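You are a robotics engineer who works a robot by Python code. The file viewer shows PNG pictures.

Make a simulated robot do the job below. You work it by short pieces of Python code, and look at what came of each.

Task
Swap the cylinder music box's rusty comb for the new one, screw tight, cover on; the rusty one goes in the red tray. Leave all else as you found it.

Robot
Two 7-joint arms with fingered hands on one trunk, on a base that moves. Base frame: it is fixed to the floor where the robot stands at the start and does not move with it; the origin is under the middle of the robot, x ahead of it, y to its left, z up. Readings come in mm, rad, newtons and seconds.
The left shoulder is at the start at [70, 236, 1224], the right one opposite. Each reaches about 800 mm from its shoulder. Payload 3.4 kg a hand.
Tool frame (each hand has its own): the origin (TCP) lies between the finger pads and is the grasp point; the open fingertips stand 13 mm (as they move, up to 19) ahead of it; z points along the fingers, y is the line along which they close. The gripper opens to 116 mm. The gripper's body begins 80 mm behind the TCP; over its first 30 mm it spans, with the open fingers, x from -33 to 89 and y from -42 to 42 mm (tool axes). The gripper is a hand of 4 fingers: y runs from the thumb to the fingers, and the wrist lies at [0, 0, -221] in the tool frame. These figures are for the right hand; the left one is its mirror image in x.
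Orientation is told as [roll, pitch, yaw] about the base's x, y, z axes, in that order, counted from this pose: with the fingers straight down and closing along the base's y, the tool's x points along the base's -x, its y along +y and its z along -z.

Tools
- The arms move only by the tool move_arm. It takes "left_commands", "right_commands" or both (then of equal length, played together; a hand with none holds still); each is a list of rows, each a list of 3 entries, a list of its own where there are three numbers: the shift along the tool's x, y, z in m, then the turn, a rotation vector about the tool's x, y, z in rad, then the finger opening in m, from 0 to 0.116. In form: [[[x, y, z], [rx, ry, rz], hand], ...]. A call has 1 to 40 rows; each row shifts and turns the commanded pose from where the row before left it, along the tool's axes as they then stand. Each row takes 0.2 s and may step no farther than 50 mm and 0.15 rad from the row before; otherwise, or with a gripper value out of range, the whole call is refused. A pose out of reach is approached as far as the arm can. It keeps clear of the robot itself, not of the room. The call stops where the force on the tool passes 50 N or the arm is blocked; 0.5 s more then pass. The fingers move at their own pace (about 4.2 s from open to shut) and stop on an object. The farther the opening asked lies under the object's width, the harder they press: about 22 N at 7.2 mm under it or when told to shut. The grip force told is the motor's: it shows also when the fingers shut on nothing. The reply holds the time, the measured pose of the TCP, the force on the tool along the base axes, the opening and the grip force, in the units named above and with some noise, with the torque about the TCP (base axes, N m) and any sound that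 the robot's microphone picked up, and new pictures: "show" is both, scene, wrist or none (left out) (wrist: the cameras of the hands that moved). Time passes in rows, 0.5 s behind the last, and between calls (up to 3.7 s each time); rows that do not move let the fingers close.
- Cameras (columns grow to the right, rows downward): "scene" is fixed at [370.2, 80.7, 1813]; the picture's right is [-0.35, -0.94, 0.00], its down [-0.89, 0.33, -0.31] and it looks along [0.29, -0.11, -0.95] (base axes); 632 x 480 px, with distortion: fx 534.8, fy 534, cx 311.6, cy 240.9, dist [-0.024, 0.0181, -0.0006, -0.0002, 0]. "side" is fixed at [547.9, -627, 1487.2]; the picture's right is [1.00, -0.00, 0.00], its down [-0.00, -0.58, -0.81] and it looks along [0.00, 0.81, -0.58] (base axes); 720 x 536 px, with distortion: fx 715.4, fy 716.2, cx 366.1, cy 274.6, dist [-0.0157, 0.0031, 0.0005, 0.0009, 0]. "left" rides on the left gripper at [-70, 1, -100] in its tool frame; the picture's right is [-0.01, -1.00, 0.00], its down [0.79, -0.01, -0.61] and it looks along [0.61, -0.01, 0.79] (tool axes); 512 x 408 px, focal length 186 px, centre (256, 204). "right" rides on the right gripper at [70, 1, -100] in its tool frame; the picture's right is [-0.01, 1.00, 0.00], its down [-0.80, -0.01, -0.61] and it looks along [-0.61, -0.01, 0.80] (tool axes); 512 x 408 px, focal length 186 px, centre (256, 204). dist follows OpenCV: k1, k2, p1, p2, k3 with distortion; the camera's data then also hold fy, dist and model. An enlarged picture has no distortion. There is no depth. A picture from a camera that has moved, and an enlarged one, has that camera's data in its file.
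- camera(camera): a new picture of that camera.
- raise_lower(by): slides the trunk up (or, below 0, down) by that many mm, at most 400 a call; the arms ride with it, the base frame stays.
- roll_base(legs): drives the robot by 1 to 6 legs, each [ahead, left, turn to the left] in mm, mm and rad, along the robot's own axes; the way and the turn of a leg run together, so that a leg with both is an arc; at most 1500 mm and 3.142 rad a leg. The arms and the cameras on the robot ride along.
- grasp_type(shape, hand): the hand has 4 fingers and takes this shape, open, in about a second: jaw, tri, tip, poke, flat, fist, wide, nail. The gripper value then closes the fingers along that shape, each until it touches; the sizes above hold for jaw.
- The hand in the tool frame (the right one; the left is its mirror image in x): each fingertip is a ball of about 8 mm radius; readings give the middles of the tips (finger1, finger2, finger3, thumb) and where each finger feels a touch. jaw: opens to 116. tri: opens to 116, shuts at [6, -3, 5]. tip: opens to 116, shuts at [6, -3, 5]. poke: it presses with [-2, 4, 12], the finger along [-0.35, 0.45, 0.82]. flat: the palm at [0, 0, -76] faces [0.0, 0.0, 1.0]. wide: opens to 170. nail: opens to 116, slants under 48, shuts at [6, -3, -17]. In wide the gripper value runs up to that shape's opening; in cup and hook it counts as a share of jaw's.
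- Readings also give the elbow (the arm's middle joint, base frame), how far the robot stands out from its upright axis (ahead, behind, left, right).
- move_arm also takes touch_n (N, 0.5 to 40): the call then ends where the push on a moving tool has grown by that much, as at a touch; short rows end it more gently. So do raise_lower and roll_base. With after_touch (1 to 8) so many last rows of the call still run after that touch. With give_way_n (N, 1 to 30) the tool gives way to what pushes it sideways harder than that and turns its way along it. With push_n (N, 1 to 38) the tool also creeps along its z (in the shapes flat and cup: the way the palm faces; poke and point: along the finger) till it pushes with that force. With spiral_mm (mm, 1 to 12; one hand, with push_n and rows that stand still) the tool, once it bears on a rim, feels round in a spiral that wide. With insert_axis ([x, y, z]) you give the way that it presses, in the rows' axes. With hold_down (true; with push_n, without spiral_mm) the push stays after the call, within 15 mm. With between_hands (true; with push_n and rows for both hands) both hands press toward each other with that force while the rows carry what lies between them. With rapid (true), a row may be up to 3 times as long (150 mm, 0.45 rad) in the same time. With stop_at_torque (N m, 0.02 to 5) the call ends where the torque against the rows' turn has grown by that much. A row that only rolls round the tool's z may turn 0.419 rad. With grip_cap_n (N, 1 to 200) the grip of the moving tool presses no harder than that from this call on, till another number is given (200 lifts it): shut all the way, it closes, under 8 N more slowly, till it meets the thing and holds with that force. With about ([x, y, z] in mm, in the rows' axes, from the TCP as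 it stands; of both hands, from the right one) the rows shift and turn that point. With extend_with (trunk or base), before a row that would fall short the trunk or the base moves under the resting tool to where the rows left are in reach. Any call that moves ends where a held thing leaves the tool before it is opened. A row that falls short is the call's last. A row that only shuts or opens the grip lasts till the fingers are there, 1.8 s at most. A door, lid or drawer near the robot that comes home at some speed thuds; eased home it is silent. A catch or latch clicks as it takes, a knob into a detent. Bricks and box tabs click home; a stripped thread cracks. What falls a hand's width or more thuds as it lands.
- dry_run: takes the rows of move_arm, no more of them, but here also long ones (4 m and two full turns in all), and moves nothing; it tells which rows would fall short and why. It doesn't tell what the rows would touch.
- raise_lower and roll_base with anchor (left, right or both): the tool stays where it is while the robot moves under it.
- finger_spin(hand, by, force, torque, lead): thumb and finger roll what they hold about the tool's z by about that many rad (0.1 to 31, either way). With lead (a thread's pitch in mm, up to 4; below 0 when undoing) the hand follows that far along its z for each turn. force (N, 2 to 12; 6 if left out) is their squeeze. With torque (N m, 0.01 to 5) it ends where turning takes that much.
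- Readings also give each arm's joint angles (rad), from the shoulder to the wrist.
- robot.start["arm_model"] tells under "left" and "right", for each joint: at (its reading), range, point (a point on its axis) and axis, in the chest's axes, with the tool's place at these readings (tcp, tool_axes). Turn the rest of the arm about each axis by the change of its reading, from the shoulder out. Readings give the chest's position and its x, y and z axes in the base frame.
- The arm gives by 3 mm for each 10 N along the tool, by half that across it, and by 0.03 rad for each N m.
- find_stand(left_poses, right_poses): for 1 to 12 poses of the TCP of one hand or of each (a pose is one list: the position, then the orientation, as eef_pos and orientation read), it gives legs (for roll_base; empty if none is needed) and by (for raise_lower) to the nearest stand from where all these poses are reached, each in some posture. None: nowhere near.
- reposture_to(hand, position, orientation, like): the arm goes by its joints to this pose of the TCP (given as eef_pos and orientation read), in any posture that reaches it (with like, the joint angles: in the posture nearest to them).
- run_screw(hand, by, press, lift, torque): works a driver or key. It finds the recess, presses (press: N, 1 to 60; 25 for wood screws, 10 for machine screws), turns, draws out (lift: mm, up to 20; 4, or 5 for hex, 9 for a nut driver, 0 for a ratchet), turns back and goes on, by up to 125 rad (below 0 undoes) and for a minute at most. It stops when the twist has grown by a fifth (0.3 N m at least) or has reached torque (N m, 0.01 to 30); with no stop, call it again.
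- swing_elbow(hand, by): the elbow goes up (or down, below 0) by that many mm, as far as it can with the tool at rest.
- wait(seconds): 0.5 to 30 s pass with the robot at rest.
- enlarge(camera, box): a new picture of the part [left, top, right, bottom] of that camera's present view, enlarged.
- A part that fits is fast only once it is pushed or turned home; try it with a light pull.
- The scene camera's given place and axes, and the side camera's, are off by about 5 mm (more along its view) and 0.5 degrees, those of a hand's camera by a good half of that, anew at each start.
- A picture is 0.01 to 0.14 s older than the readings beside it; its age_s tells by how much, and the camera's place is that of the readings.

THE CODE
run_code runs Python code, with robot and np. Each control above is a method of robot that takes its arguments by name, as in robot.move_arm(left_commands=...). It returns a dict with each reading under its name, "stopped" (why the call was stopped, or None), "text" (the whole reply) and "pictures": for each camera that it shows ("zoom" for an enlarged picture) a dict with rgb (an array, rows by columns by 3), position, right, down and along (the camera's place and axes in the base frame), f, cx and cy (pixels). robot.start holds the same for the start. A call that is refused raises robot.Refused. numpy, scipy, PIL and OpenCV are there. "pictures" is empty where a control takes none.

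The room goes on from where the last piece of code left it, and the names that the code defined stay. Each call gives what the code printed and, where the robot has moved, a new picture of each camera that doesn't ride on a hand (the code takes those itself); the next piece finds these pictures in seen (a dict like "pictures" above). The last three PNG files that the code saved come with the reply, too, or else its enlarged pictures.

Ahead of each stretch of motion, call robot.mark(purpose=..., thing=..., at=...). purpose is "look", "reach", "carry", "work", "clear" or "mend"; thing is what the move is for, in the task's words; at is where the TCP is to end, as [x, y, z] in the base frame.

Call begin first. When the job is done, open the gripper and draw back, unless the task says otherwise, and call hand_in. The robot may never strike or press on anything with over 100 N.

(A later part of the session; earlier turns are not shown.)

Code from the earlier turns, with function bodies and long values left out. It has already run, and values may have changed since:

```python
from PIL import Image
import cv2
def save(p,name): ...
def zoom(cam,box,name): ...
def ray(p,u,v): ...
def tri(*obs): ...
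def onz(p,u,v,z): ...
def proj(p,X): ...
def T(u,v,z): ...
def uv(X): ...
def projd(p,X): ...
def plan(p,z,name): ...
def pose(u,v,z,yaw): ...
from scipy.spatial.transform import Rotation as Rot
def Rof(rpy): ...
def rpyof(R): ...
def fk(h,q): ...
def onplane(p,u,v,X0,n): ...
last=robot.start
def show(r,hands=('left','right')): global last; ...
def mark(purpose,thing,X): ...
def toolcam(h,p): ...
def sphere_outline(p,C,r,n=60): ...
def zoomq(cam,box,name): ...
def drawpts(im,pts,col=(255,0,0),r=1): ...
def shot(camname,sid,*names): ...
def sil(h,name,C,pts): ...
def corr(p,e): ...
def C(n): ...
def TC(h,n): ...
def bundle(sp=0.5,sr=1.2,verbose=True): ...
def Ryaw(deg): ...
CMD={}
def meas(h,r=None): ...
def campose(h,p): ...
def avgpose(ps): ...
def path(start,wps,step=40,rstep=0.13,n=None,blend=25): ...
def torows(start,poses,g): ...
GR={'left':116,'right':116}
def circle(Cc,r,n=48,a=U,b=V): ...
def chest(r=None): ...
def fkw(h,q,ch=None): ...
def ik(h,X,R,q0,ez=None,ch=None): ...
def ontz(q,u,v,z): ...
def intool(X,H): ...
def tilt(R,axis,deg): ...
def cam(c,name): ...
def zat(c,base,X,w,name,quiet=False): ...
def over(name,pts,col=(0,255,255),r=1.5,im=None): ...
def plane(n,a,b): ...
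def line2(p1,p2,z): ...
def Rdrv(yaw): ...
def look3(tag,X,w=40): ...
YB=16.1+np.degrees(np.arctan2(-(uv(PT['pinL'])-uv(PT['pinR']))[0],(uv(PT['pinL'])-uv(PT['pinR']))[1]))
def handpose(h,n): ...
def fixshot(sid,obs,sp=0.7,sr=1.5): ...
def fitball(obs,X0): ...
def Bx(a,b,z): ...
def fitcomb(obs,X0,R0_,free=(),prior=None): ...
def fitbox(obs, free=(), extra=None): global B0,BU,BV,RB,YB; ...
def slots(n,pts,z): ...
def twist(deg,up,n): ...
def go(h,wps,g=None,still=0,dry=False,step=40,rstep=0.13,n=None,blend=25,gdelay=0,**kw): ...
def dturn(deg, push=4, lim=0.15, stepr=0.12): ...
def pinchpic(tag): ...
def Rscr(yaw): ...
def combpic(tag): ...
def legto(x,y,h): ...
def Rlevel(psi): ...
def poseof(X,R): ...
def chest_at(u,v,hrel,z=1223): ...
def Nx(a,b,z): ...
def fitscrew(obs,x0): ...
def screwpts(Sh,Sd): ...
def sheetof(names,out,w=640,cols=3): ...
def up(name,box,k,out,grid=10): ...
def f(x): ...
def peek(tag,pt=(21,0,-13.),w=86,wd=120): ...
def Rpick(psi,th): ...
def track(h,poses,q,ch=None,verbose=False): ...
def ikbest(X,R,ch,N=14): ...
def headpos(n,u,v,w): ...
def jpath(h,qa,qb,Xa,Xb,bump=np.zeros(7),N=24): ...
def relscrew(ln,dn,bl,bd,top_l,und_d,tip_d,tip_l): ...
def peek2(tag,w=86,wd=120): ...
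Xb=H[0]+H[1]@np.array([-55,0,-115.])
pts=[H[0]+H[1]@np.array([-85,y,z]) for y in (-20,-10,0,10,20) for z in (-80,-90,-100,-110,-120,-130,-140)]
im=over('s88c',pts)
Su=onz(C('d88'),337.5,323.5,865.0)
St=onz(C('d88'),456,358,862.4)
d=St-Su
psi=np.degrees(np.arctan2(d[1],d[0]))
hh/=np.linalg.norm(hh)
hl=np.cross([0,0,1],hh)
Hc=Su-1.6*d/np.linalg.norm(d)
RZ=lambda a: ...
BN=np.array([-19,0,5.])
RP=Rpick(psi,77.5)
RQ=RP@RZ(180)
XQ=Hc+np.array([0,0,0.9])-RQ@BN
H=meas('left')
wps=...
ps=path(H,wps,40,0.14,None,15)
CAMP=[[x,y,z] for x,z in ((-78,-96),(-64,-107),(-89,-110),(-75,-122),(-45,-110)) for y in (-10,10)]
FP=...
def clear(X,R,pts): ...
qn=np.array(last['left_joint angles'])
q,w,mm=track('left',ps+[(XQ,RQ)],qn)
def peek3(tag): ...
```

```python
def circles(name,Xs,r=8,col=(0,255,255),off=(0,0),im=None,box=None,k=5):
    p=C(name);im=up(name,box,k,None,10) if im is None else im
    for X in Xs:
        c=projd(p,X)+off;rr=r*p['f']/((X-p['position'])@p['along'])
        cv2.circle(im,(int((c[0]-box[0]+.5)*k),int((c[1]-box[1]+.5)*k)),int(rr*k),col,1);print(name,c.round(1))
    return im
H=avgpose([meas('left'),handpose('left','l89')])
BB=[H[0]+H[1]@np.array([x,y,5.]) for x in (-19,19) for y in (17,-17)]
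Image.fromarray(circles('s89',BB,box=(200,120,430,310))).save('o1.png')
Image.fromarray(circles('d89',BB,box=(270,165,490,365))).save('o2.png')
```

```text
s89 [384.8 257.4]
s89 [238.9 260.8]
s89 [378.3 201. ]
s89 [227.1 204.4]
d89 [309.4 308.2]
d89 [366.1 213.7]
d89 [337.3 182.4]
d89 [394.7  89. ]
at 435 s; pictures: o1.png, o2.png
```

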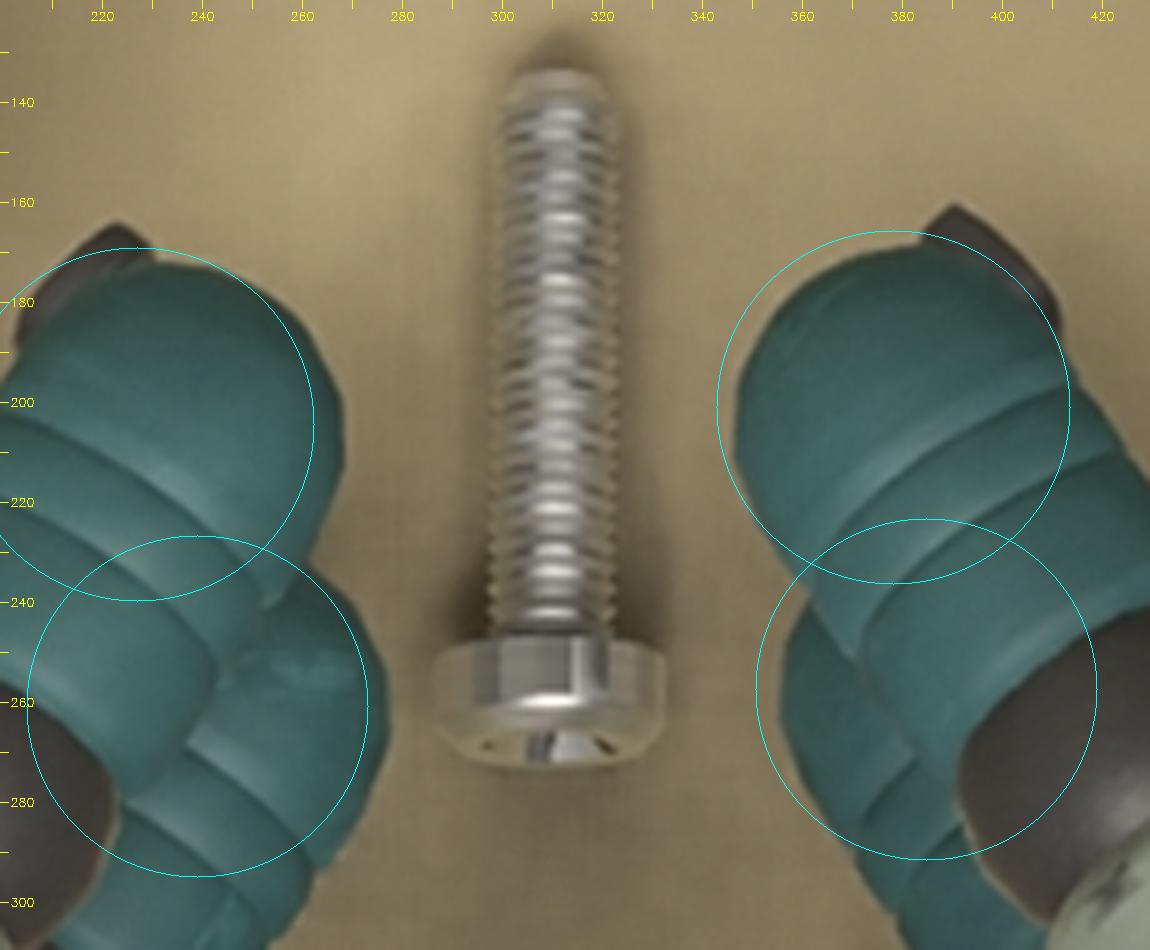

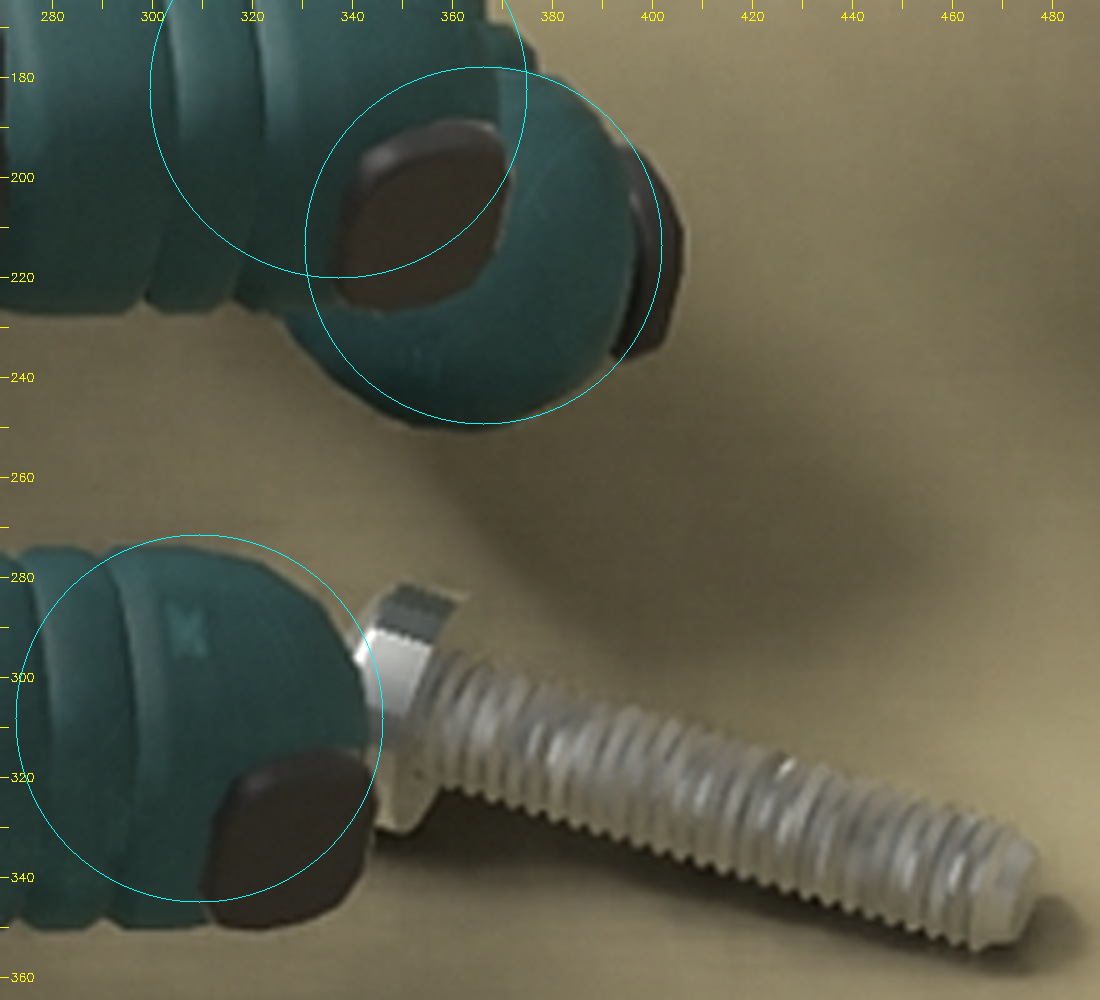

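```python
Bm,e1=tri((C('s89'),316.6,262.1),(C('d89'),334.2,263.5));Su,e2=tri((C('s89'),309.7,250.5),(C('d89'),356,306.5));St,e3=tri((C('s89'),311,135),(C('d89'),473.5,342))
ds=(St-Su)/np.linalg.norm(St-Su)
dlt=Su-1.55*ds-Bm;print(uv(Bm),uv(Su),uv(St),e1,e2,e3,dlt@hh,dlt@hl,dlt[2],np.degrees(np.arctan2(ds[1],ds[0])))
if abs(dlt[2]+12.5)<2 and np.linalg.norm(dlt[:2])<5:
    CMD['left']=H
    X1=H[0]+dlt*[1,1,0]+[0,0,-8];X2=H[0]+dlt+[0,0,-0.3]
    r=go('left',[(X1,H[1]),(X2,H[1])],g=18,n=7,blend=2,still=3,touch_n=9)
    peek3('90')
    H=avgpose([meas('left'),handpose('left','l90')])
    BB=[H[0]+H[1]@np.array([x,y,5.]) for x in (-19,19) for y in (17,-17)]
    Image.fromarray(circles('s90',BB,off=(4.8,3),box=(200,120,430,310))).save('o1.png')
    Image.fromarray(circles('d90',BB,off=(-3.5,2.5),box=(270,165,490,365))).save('o2.png')
```

```text
[-78.919 221.616 878.112] [-74.347 221.103 865.107] [-51.692 205.162 862.438] [0.1, 0.1] [0.1, 0.1] [0.1, 0.1] 2.5194086234548627 2.1786865658569172 -12.856974551704411 -19.032144427219983
t 437.8 stopped None
left uvz [-76.365 221.879 885.8  ] {'eef_pos': [486.7, 94.4, 885.8], 'orientation': [-0.008, 1.355, 2.81], 'ft_force': [0.3, 0.8, 2.8], 'torque': [0.02, 0.01, 0.02], 'gripper_width': 18.0, 'grasp_force': 0.0, 'joint angles': [0.021, 1.272, -1.087, 2.14, -2.042, -0.407, 1.133], 'elbow': [65.6, 269.5, 1121.5]}
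{'left_mean force': [0.09, 0.33, 2.35], 'left_touch': [[-25.1, 16.8, 5.8], None, None, [-24.5, -17.8, 5.6]], 'right_mean force': [-0.06, 0.01, -2.92], 'right_touch': [[17.8, 21.8, 4.0], [-18.3, 18.8, 4.3], [-14.2, -22.6, 3.7], [18.4, -20.1, 3.8]], "left joints allow a turn about the tool's z of": [4.712, -1.92]}
rows 10 err uvz [-1.158 -1.078  0.838] rot [ 1.17  -0.115 -0.255] tips [[-19.5, 16.8, 4.6], [18.5, 17.2, 3.7], [18.6, -17.1, 5.6], [-18.7, -17.2, 4.9]]
s90 [393.1 259.8]
s90 [250.5 262.9]
s90 [387.  204.5]
s90 [239.2 207.6]
d90 [309.  308.9]
d90 [365.1 213.8]
d90 [337.  185.4]
d90 [393.7  91.3]
at 438 s; pictures: scene, side, l90.png, o1.png, o2.png
```

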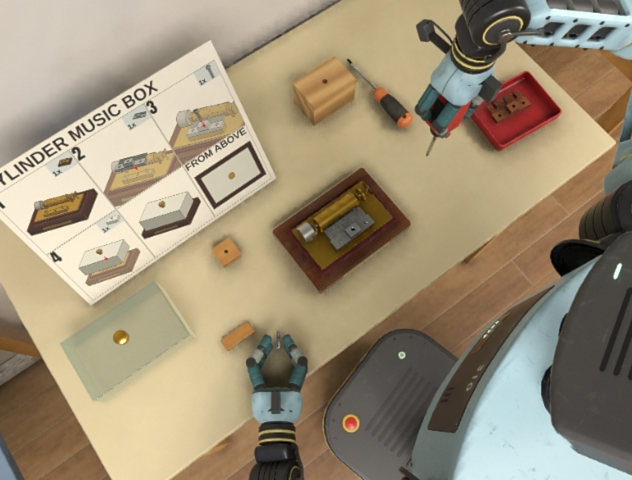

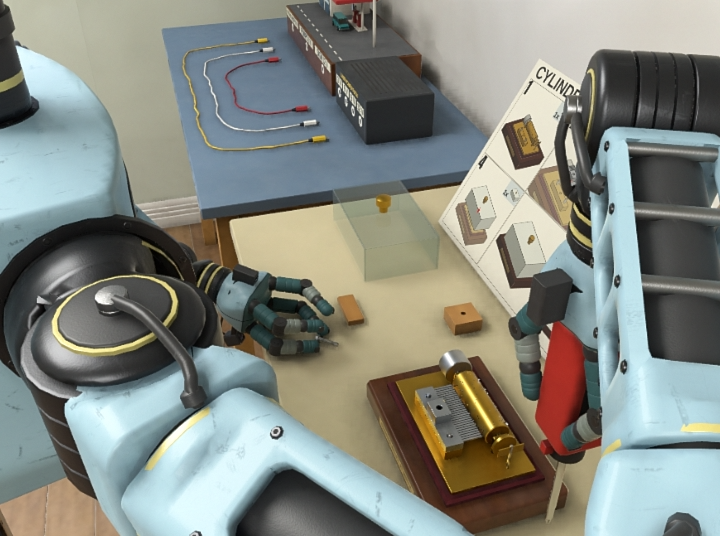

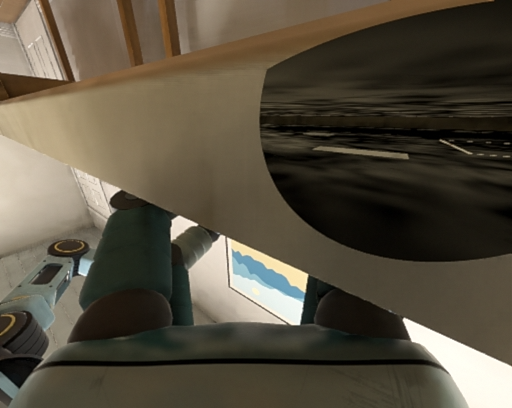

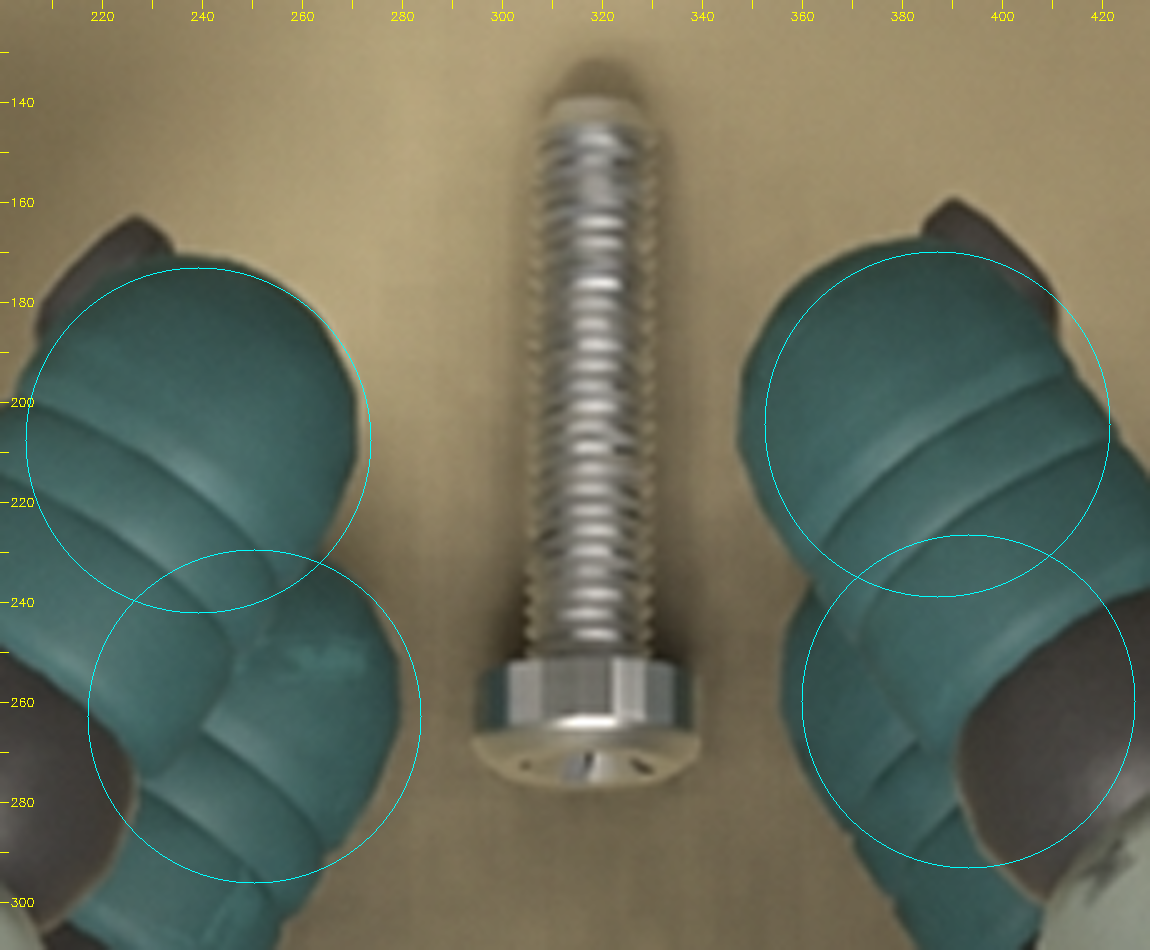

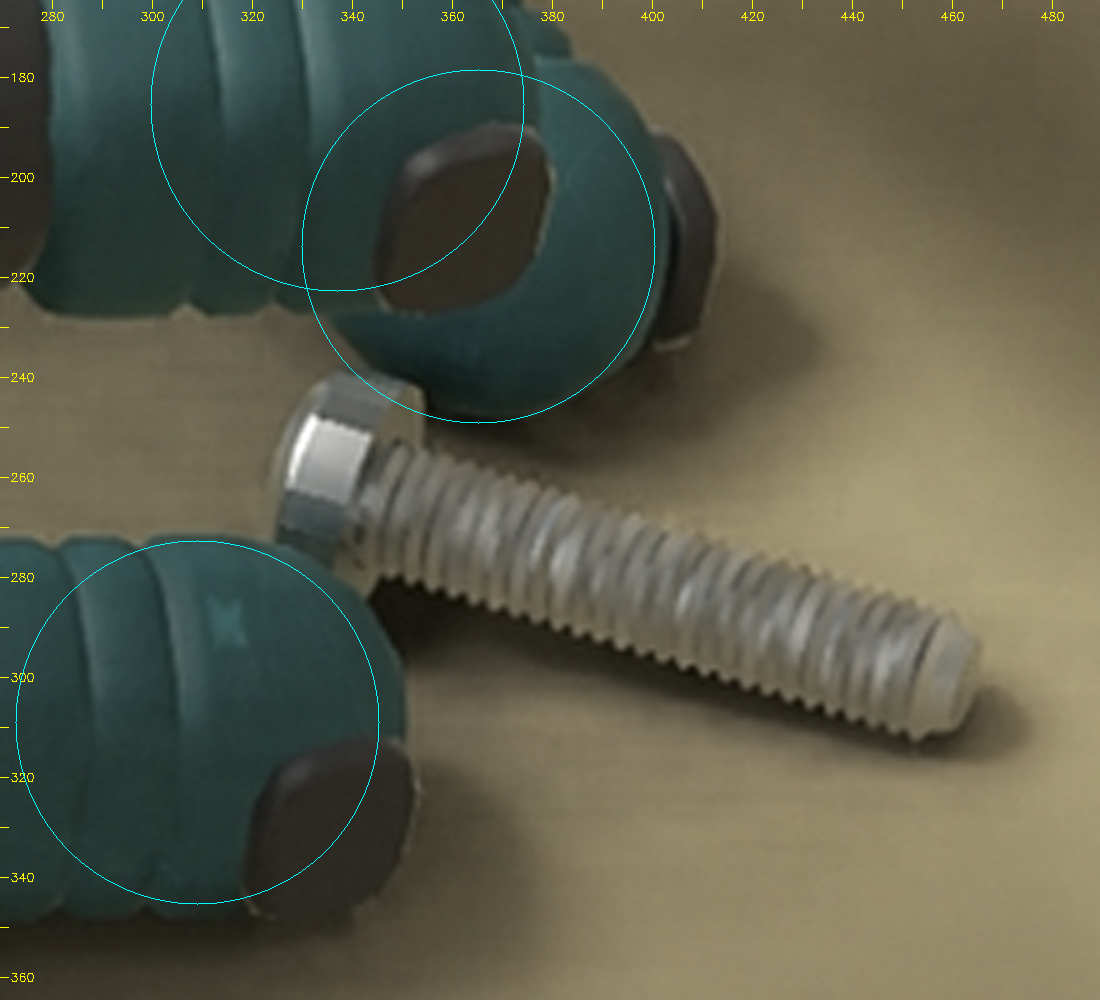

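```python
Bm,e1=tri((C('s90'),317.8,259.3),(C('d90'),340.5,260.0));Su,e2=tri((C('s90'),317,255),(C('d90'),346,264.5))
dlt=Su-1.55*ds-Bm;print(uv(Bm),uv(Su),e1,e2,dlt@hh,dlt@hl,dlt[2])
# carry plan
def Rins(yaw):
    dt=np.array([0.105,0,0.9945]);return Ryaw(yaw)@Rot.from_rotvec([0,-np.arcsin(dt[0]),0]).as_matrix()
qn=np.array(last['left_joint angles'])
for yw in (YB+90,YB+110,YB+130):
    Ri=Rins(yw);Xi=Bx(0,0,12+29+6)-Ri@BN
    qi,e=ik('left',Xi,Ri,np.array([1.3,0.3,-1.6,1.7,-1.8,1.6,1.6]));print(yw,np.round(qi,2),e,Ri@np.array([0.105,0,0.9945]))
```

```text
[-75.26  221.625 866.073] [-74.159 221.172 864.871] [0.1, 0.1] [0.1, 0.1] -0.37854429018917635 0.26689625242725845 -1.0529745330501328
107.34966416379268 [ 1.43 -0.24 -1.54  1.28 -1.75  1.69  1.28] 0.0006599321545121091 [-0.  0. -1.]
127.34966416379268 [ 1.42 -0.26 -1.52  1.22 -1.74  1.71  1.58] 0.000656012501379471 [-0.  0. -1.]
147.34966416379268 [ 1.41 -0.26 -1.5   1.18 -1.73  1.71  1.88] 0.0006225707709013164 [-0.  0. -1.]
at 438 s; pictures: none, as the robot has not moved
```

```python
H=meas('left')
dX=H[1].T@(-0.7*hh+0.2*hl+np.array([0,0,-1.1]))/1000
rows=[[[float(x) for x in dX/2],[0,0,0],0.018]]*2+[[[0,0,0],[0,0,0],0.018]]+[[[0,0,0],[0,0,0],0.0]]*6
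r=robot.move_arm(left_commands=rows,grip_cap_n=8);GR['left']=0;show(r,['left']);print(r['left_fingertips'])
peek3('91')
up('s91',(230,120,400,310),5,'o1.png');up('d91',(270,165,490,365),5,'o2.png')
```

```text
t 441.2 stopped None
left uvz [-76.292 223.212 886.4  ] {'eef_pos': [486.4, 95.7, 886.4], 'orientation': [0.016, 1.357, 2.84], 'ft_force': [0.5, -0.2, 4.6], 'torque': [-0.07, -0.03, 0.01], 'gripper_width': 1.7, 'grasp_force': 8.1, 'joint angles': [0.014, 1.272, -1.086, 2.14, -2.032, -0.414, 1.127], 'elbow': [62.7, 270.6, 1118.0]}
{'left_mean force': [-0.03, -0.98, 4.99], 'left_touch': [[-20.6, 9.8, 7.2], None, None, [-18.7, -2.8, 4.3]], 'right_mean force': [-0.15, -0.1, -3.15], 'right_touch': [[17.9, 22.1, 3.7], [-18.4, 18.9, 3.7], [-14.8, -21.8, 3.9], [20.0, -19.3, 4.7]], "left joints allow a turn about the tool's z of": [4.712, -1.92]}
[[-19.3, 14.2, 5.7], [19.0, 6.1, 3.2], [18.5, -6.2, 3.9], [-18.5, -7.8, 4.2]]
at 441 s; pictures: scene, side, l91.png, o1.png, o2.png
```

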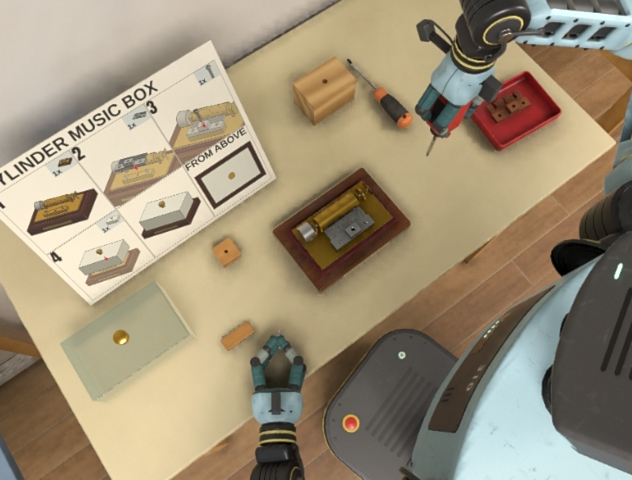

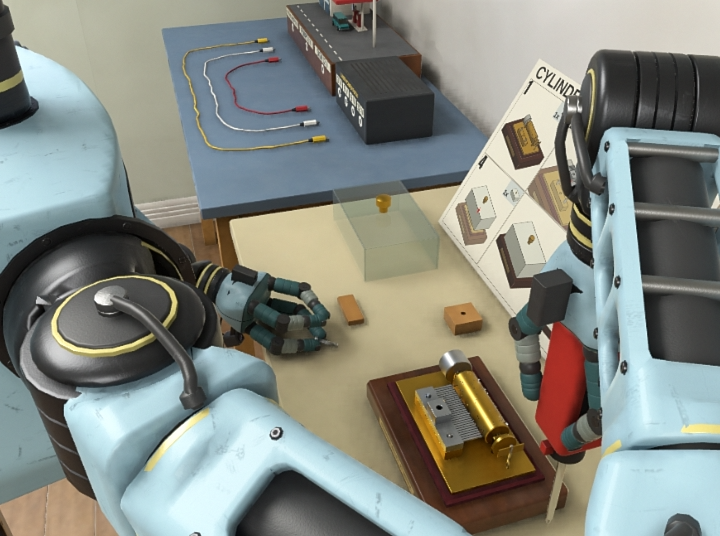

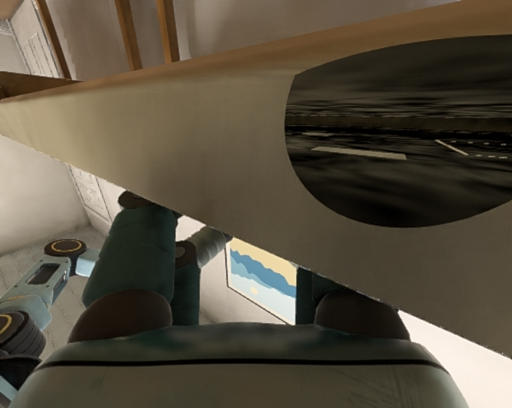

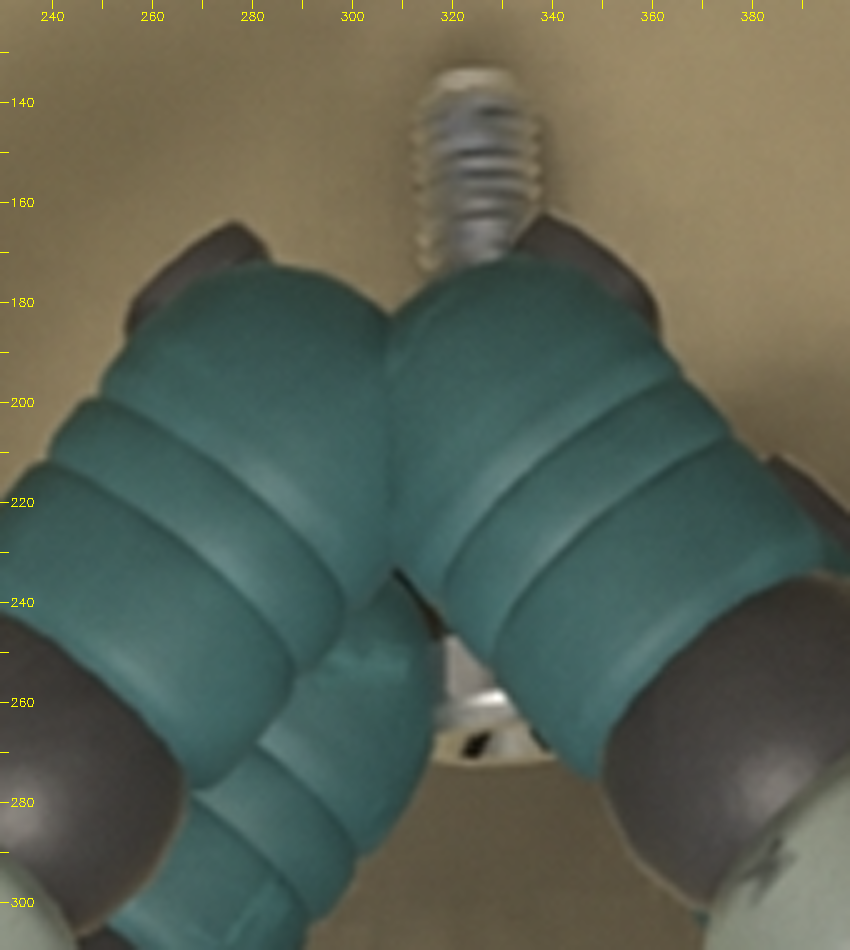

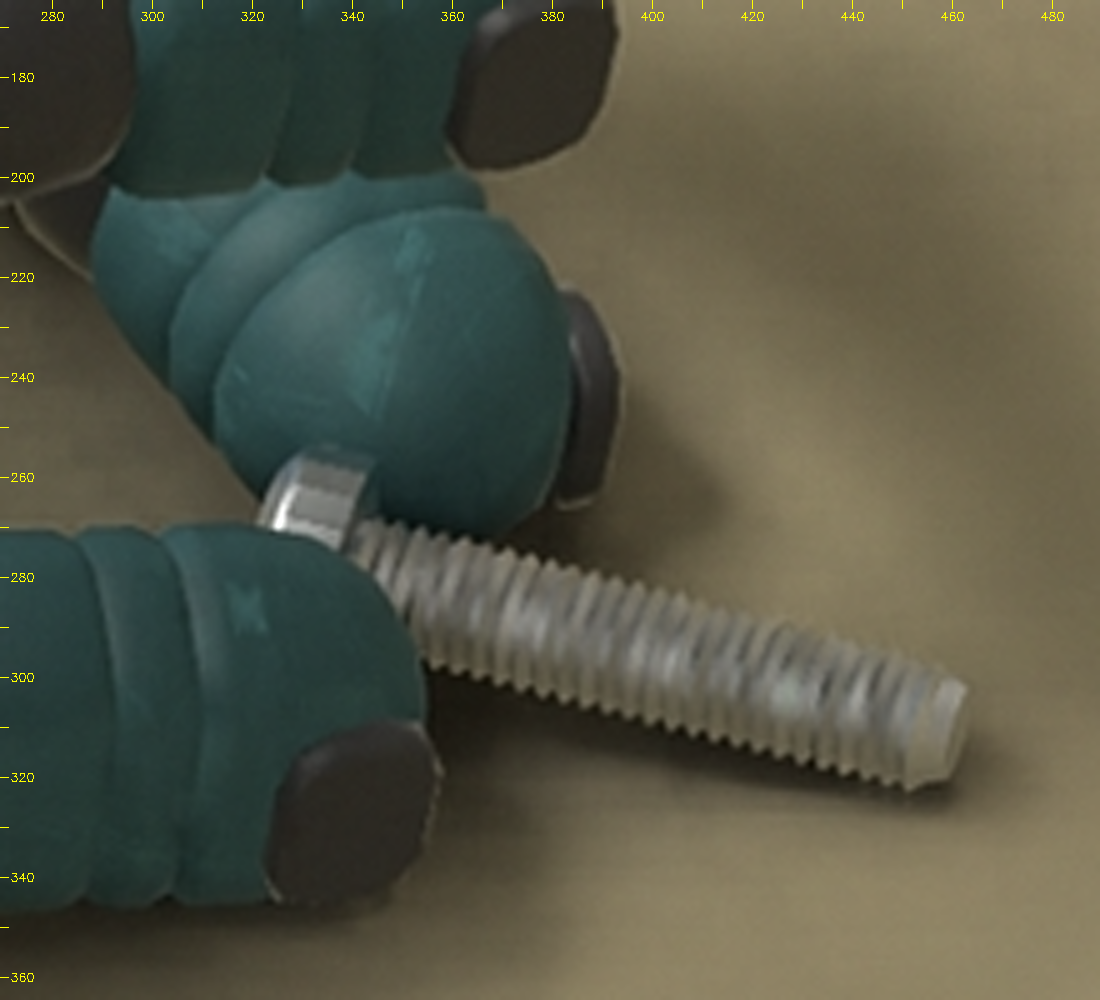

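```python
H=meas('left');CMD['left']=H
mark('carry','screw',H[0]+[0,0,12])
r=go('left',[(H[0]+np.array([0,0,13.]),H[1])],g=0,n=4)
peek3('92')
up('d92',(270,165,490,365),5,'o2.png')
```

```text
t 442.7 stopped stopped in row 4 (left hand): the held thing left the tool; the commanded pose is now the measured one
left uvz [-77.39  223.736 898.   ] {'eef_pos': [485.2, 95.9, 898.0], 'orientation': [0.009, 1.353, 2.834], 'ft_force': [0.9, -0.4, -0.7], 'torque': [0.0, 0.01, 0.01], 'gripper_width': 0.1, 'grasp_force': 8.2, 'joint angles': [0.002, 1.309, -1.061, 2.187, -1.981, -0.405, 1.091], 'elbow': [58.8, 275.5, 1125.4]}
{'right_touch': [[17.8, 21.5, 4.1], [-18.1, 19.1, 4.0], [-14.6, -22.1, 4.1], [19.5, -19.5, 3.8]], "left joints allow a turn about the tool's z of": [4.712, -1.92], 'stopped in row 4 (left hand)': 'the held thing left the tool; the commanded pose is now the measured one'}
rows 4 err uvz [-1.097  0.525 -1.4  ] rot [2.629 3.366 0.838] tips [[-19.4, 7.3, 2.7], [19.0, 6.1, 3.2], [18.5, -6.2, 3.9], [-17.8, -4.5, 4.3]]
at 443 s; pictures: scene, side, s92.png, l92.png, o2.png
```

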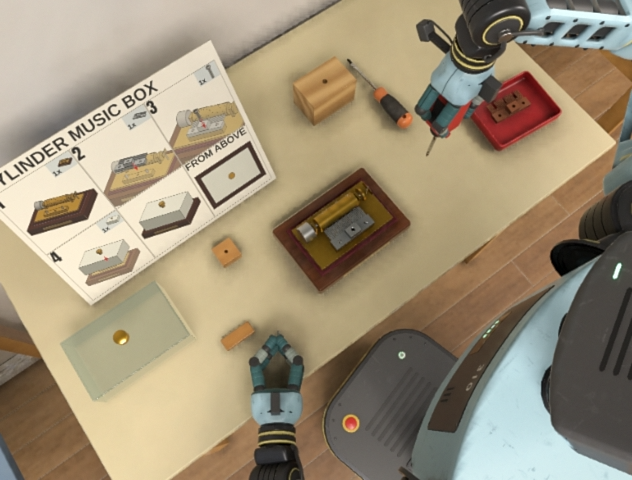

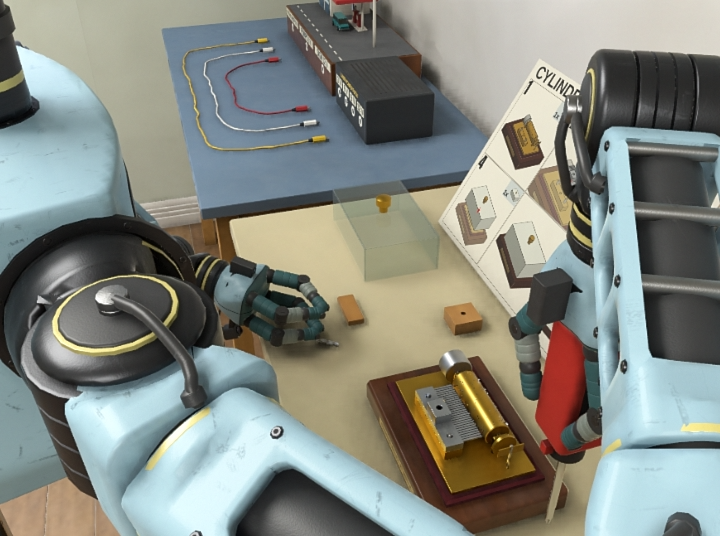

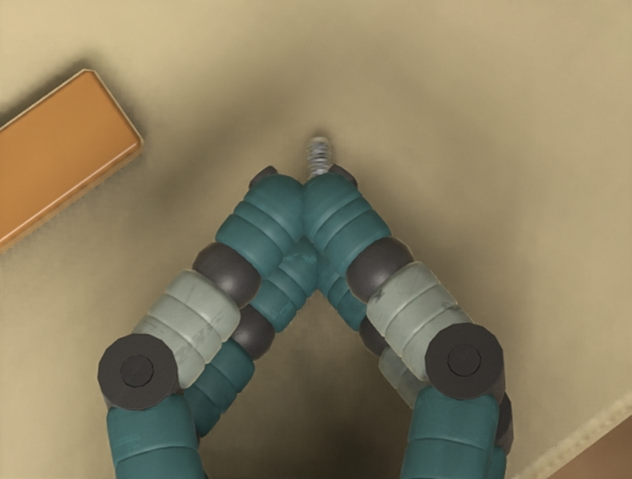

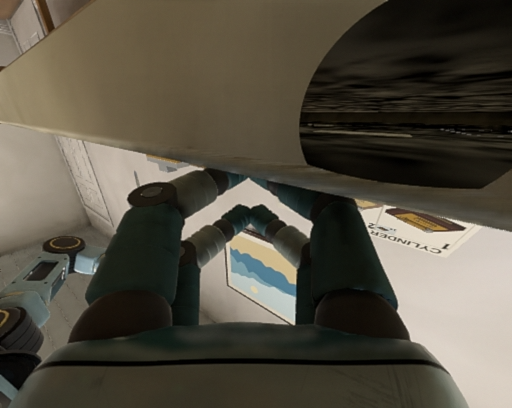

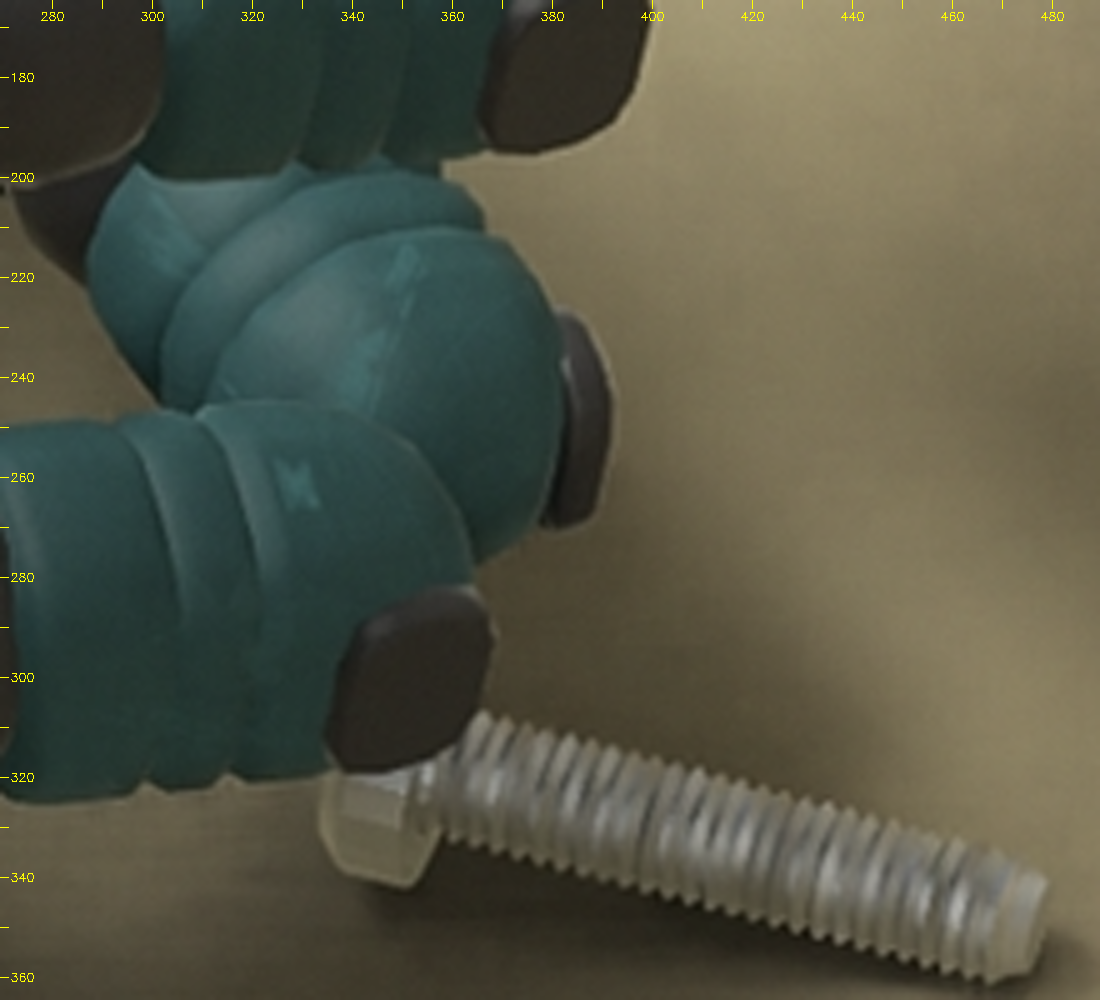

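```python
St,e3=tri((C('s92'),319,138.5),(C('d92'),476,349.5));Su=onz(C('d92'),357,317.5,865.0);print(uv(St),e3,uv(Su),np.linalg.norm(Su-St))
d=St-Su;psi=np.degrees(np.arctan2(d[1],d[0]));print('psi',psi,psi-16.1)
hh=d.copy();hh[2]=0;hh/=np.linalg.norm(hh);hl=np.cross([0,0,1],hh);ds=d/np.linalg.norm(d)
NB=np.array([-19,0,-17.5])
RV=Ryaw(psi)@Rot.from_rotvec([0,np.radians(3),0]).as_matrix()
Pn=Su+7.5*ds
XV=Pn+[0,0,5.0]-RV@NB;print(uv(XV),RV[:,0])
H=meas('left');CMD['left']=H;qn=np.array(last['left_joint angles'])
S1=(H[0]+[0,0,72]-3*hh,H[1]@RZ(12))
q1,w,mm=track('left',path(H,[S1]),qn);print(q1,w,mm)
qv,e=ik('left',XV+[0,0,35],RV,np.array([1.2,0.7,-1.6,2.0,-1.9,1.5,-1.1]));print(qv,e)
jp=jpath('left',q1,qv,S1,(XV+[0,0,35],RV),[0.2,0.08,0,0.08,0,0,-0.3])
ps=path(S1,jp,40,0.13,None,0)
for i,(X,R) in enumerate(ps):
    y=max(116-5*max(i-2,0),20)/2+16
    HP=[[x,s*y,13] for x in (27,-27) for s in (1,-1)]+[[x,s*72,-35] for x in (30,-30) for s in (1,-1)]
    print(uv(X).round(),round(clear(X,R,HP)),round(clear(X,R,CAMP)),end=' | ')
q,w,mm=track('left',ps,q1);print(q,w,mm)
for p_ in (-20,-30,-40):
    Ri=Rlevel(16.1+p_)@RZ(180);Xi=Bx(0,0,12+21+5)-Ri@np.array([-19,0,-10.7])
    qi,e=ik('left',Xi,Ri,np.array([0.85,0.42,-1.88,1.98,-1.0,-0.99,0.25]));print(p_,qi.round(2),e,uv(fkw('left',qi)[2][3]))
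```

```text
[-51.324 204.804 862.178] [0.0, 0.0] [-74.65  219.499 865.   ] 27.713211533668904
psi -16.111687637043516 -32.21168763704352
[-85.166 226.124 852.755] [-0.959  0.277  0.052]
[ 0.01   1.519 -0.966  2.431 -1.675 -0.383  0.717] 0.0005629707276166346 0.08236880580503936
[ 1.211  0.775 -1.592  2.127 -1.907  1.523 -1.027] 9.596578944750569e-05
[-78. 223. 971.] 66 49 | [-75. 218. 974.] 63 54 | [-71. 212. 977.] 60 62 | [-68. 205. 980.] 57 71 | [-65. 199. 981.] 56 80 | [-62. 192. 982.] 55 90 | [-60. 187. 983.] 55 101 | [-58. 181. 982.] 56 112 | [-57. 177. 981.] 56 122 | [-57. 173. 978.] 57 131 | [-56. 169. 975.] 58 139 | [-57. 166. 971.] 58 147 | [-57. 165. 965.] 58 153 | [-58. 164. 959.] 53 159 | [-59. 164. 953.] 48 163 | [-61. 166. 945.] 43 165 | [-63. 168. 937.] 38 165 | [-65. 173. 929.] 34 164 | [-68. 179. 921.] 29 160 | [-71. 186. 912.] 25 155 | [-74. 194. 905.] 21 148 | [-78. 204. 898.] 18 140 | [-82. 215. 892.] 17 130 | [-84. 222. 889.] 15 124 | [-85. 226. 888.] 14 120 | [ 1.113  0.773 -1.492  2.127 -1.949  1.583 -1.049] 0.0075444585507384995 0.08240607418756207
-20 [ 0.79  0.33 -1.82  1.98 -0.92 -1.18  0.11] 0.00017625573020249943 [-221.494  369.272 1030.347]
-30 [ 0.88  0.43 -1.86  2.02 -0.94 -0.98  0.21] 7.18905426742278e-05 [-217.363  396.477 1052.425]
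-40 [ 0.97  0.5  -1.88  2.01 -1.03 -0.77  0.37] 0.00019159073295646841 [-215.679  417.102 1072.999]
at 443 s; pictures: none, as the robot has not moved
```

```python
mark('mend','screw',XV)
if go('left',[S1],g=0,dry=True):
    r=go('left',[S1],g=0,n=5,grip_cap_n=200)
    r=robot.grasp_type(shape='nail',hand='left');show(r,['left']);GR['left']=116
    if go('left',jp,g=16,dry=True,blend=0):
        r=go('left',jp,g=16,blend=0,still=2)
        cam('left','l93');zat('left','l93',Pn,100,'l93z');zat('side','D0',Pn+[0,0,15],140,'d93')
```

```text
3 every row is in reach
left fingertips at the last pose, as now bent (base frame): [[480.0, 95.0, 950.0], [487.0, 86.0, 986.0], [491.0, 97.0, 988.0], [485.0, 106.0, 953.0]]
t 444.5 stopped None
left uvz [-81.451 225.533 969.6  ] {'eef_pos': [480.8, 96.5, 969.6], 'orientation': [-0.751, 1.271, 2.05], 'ft_force': [-0.6, 0.6, -0.4], 'torque': [0.03, -0.01, 0.03], 'gripper_width': 0.1, 'grasp_force': 2.9, 'joint angles': [-0.021, 1.532, -0.949, 2.433, -1.707, -0.403, 0.744], 'elbow': [55.3, 284.2, 1189.9]}
{'right_touch': [[17.8, 22.4, 3.8], [-18.5, 20.1, 4.3], [-15.4, -22.2, 4.6], [18.0, -19.9, 3.4]], "left joints allow a turn about the tool's z of": [3.665, -2.269]}
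rows 5 err uvz [-1.523  0.198 -0.4  ] rot [ 0.344 -0.312 -1.088] tips [[-19.1, 7.4, 3.2], [19.0, 6.9, 4.7], [18.9, -6.2, 4.6], [-18.2, -6.2, 4.1]]
t 445.4 stopped None
left uvz [-81.479 225.437 969.3  ] {'eef_pos': [480.8, 96.4, 969.3], 'orientation': [-0.751, 1.273, 2.05], 'ft_force': [0.4, -0.6, -0.7], 'torque': [-0.04, -0.01, -0.01], 'gripper_width': 115.4, 'grasp_force': 0.0, 'joint angles': [-0.021, 1.532, -0.949, 2.431, -1.71, -0.403, 0.747], 'elbow': [55.3, 284.2, 1189.9]}
{'right_touch': [[17.0, 22.1, 3.9], [-18.1, 19.9, 3.5], [-14.9, -22.0, 4.4], [18.0, -19.9, 3.7]]}
25 every row is in reach
left fingertips at the last pose, as now bent (base frame): [[512.0, 151.0, 881.0], [476.0, 163.0, 883.0], [442.0, 43.0, 882.0], [477.0, 30.0, 882.0]]
t 450.9 stopped None
left uvz [-84.346 226.681 888.6  ] {'eef_pos': [477.7, 96.8, 888.6], 'orientation': [0.006, 0.049, -0.28], 'ft_force': [-0.7, 0.3, 0.2], 'torque': [0.0, -0.02, -0.04], 'gripper_width': 16.2, 'grasp_force': 0.1, 'joint angles': [1.644, 0.705, -2.037, 2.145, -1.733, 1.234, -0.942], 'elbow': [293.7, 297.4, 1228.1]}
{'left_mean force': [0.16, 0.12, -0.19], 'right_mean force': [-0.18, -0.04, -2.82], 'right_touch': [[17.2, 22.0, 4.2], [-17.6, 20.3, 3.8], [-14.5, -22.0, 4.3], [18.0, -19.7, 4.8]], "left joints allow a turn about the tool's z of": [1.92, -4.014]}
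rows 27 err uvz [0.82  0.557 0.845] rot [ 4.827 -4.888  0.898] tips [[-18.6, 15.9, -17.4], [19.4, 15.6, -18.1], [19.3, -15.5, -18.2], [-19.3, -15.3, -17.8]]
at 451 s; pictures: scene, side, l93.png, l93z.png, d93.png
```

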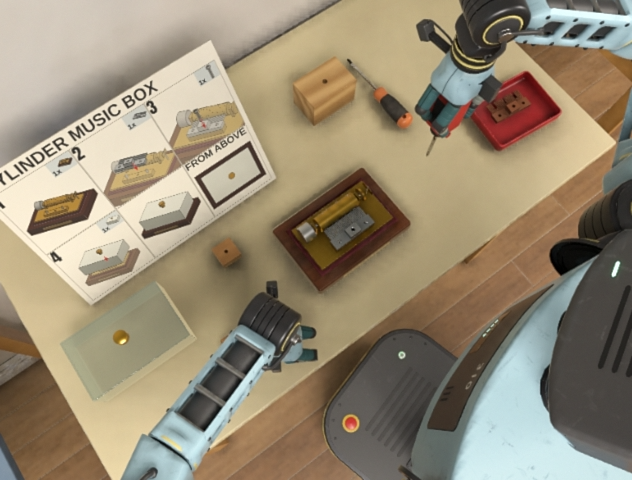

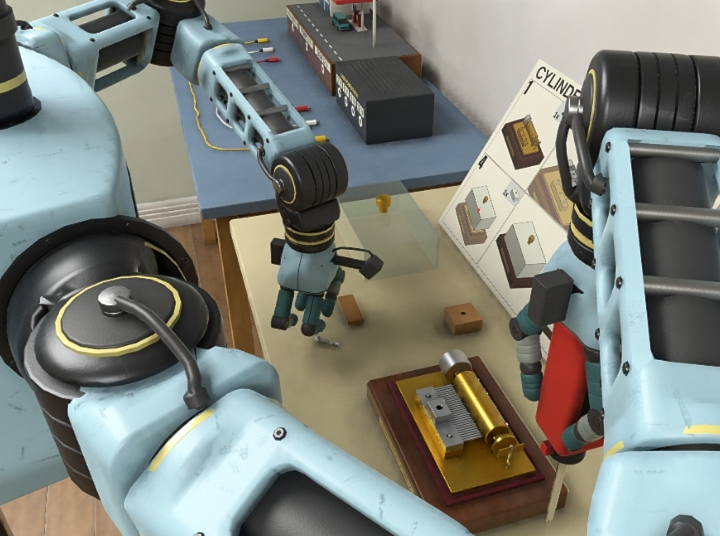

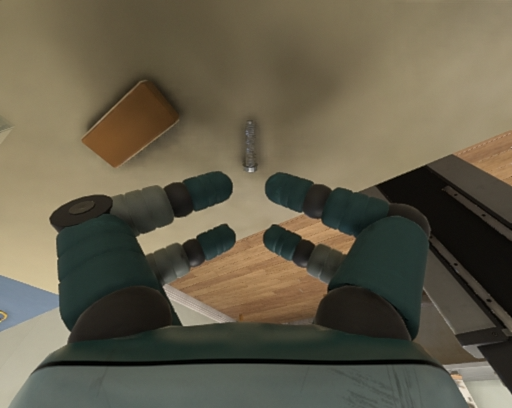

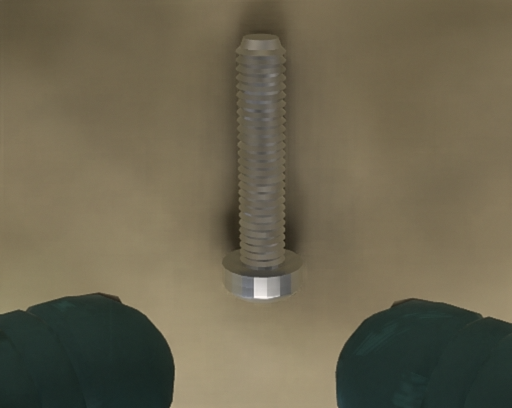

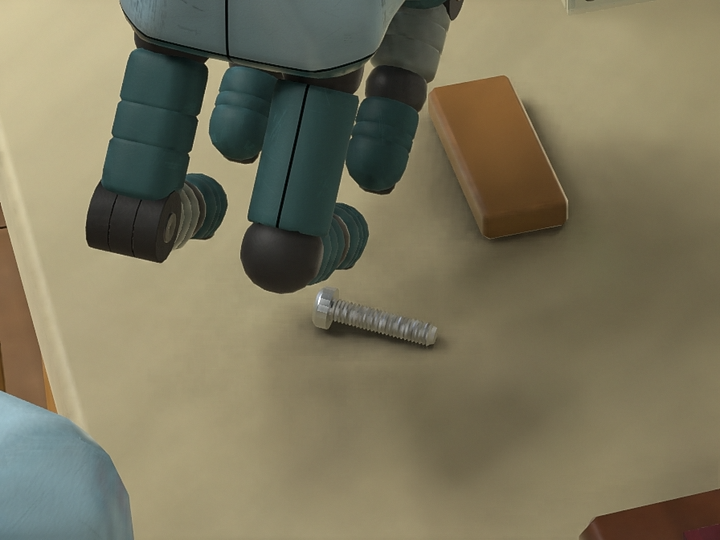

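```python
H=handpose('left','l93z')
Su,e1=tri((C('l93z'),262.5,263),(C('d93'),333.5,310));St,e2=tri((C('l93z'),260.5,37),(C('d93'),435,336.5));print(uv(Su),uv(St),e1,e2,np.linalg.norm(Su-St))
su=intool(onz(C('l93z'),262.5,263,865.0),H);st=intool(onz(C('l93z'),260.5,37,862.3),H);print(su,st,intool(Su,H),intool(St,H))
dt=(st-su)/np.linalg.norm(st-su);pn=su+7.3*dt
mv=pn-np.array([-19,0.2,-17.5+5+2.5]);print(dt,mv)
Hm=avgpose([meas('left'),H,handpose('left','l93')]);CMD['left']=Hm
r=go('left',[(Hm[0]+Hm[1]@mv,Hm[1])],g=16,n=7,still=1)
def peek4(tag):
    cam('left','l'+tag);H=meas('left');Xs=H[0]+H[1]@np.array([-24,0,-12.])
    zoom('left',[200,130,300,210],'l'+tag+'z');shot('left','l'+tag,'l'+tag+'z')
    zat('side','D0',Xs,120,'d'+tag)
peek4('94')
```

```text
[-74.891 218.916 865.293] [-51.401 204.465 862.223] [0.6, 0.6] [0.3, 0.3] 27.749927968787997
[-12.037   0.456  22.693] [-40.299   0.636  23.92 ] [-12.843   0.379  22.357] [-40.544   0.653  23.985]
[-0.999  0.006  0.043] [-0.33   0.302 33.01 ]
t 452.7 stopped None
left uvz [-85.243 225.379 854.4  ] {'eef_pos': [477.2, 95.3, 854.4], 'orientation': [0.003, 0.052, -0.282], 'ft_force': [-0.6, 0.7, 0.5], 'torque': [-0.01, 0.04, -0.03], 'gripper_width': 16.2, 'grasp_force': 0.0, 'joint angles': [1.571, 0.679, -2.075, 2.093, -1.812, 1.182, -0.934], 'elbow': [298.0, 297.0, 1209.2]}
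{'right_touch': [[18.2, 21.8, 4.4], [-17.6, 20.3, 3.7], [-14.4, -21.8, 3.6], [17.8, -19.9, 4.4]], "left joints allow a turn about the tool's z of": [2.094, -4.014]}
rows 8 err uvz [ 0.445 -1.121 -1.011] rot [-2.459  1.579 -1.346] tips [[-18.6, 15.9, -17.4], [19.4, 15.6, -18.1], [19.3, -15.5, -18.2], [-19.3, -15.3, -17.8]]
at 453 s; pictures: scene, side, l94.png, l94z.png, d94.png
```

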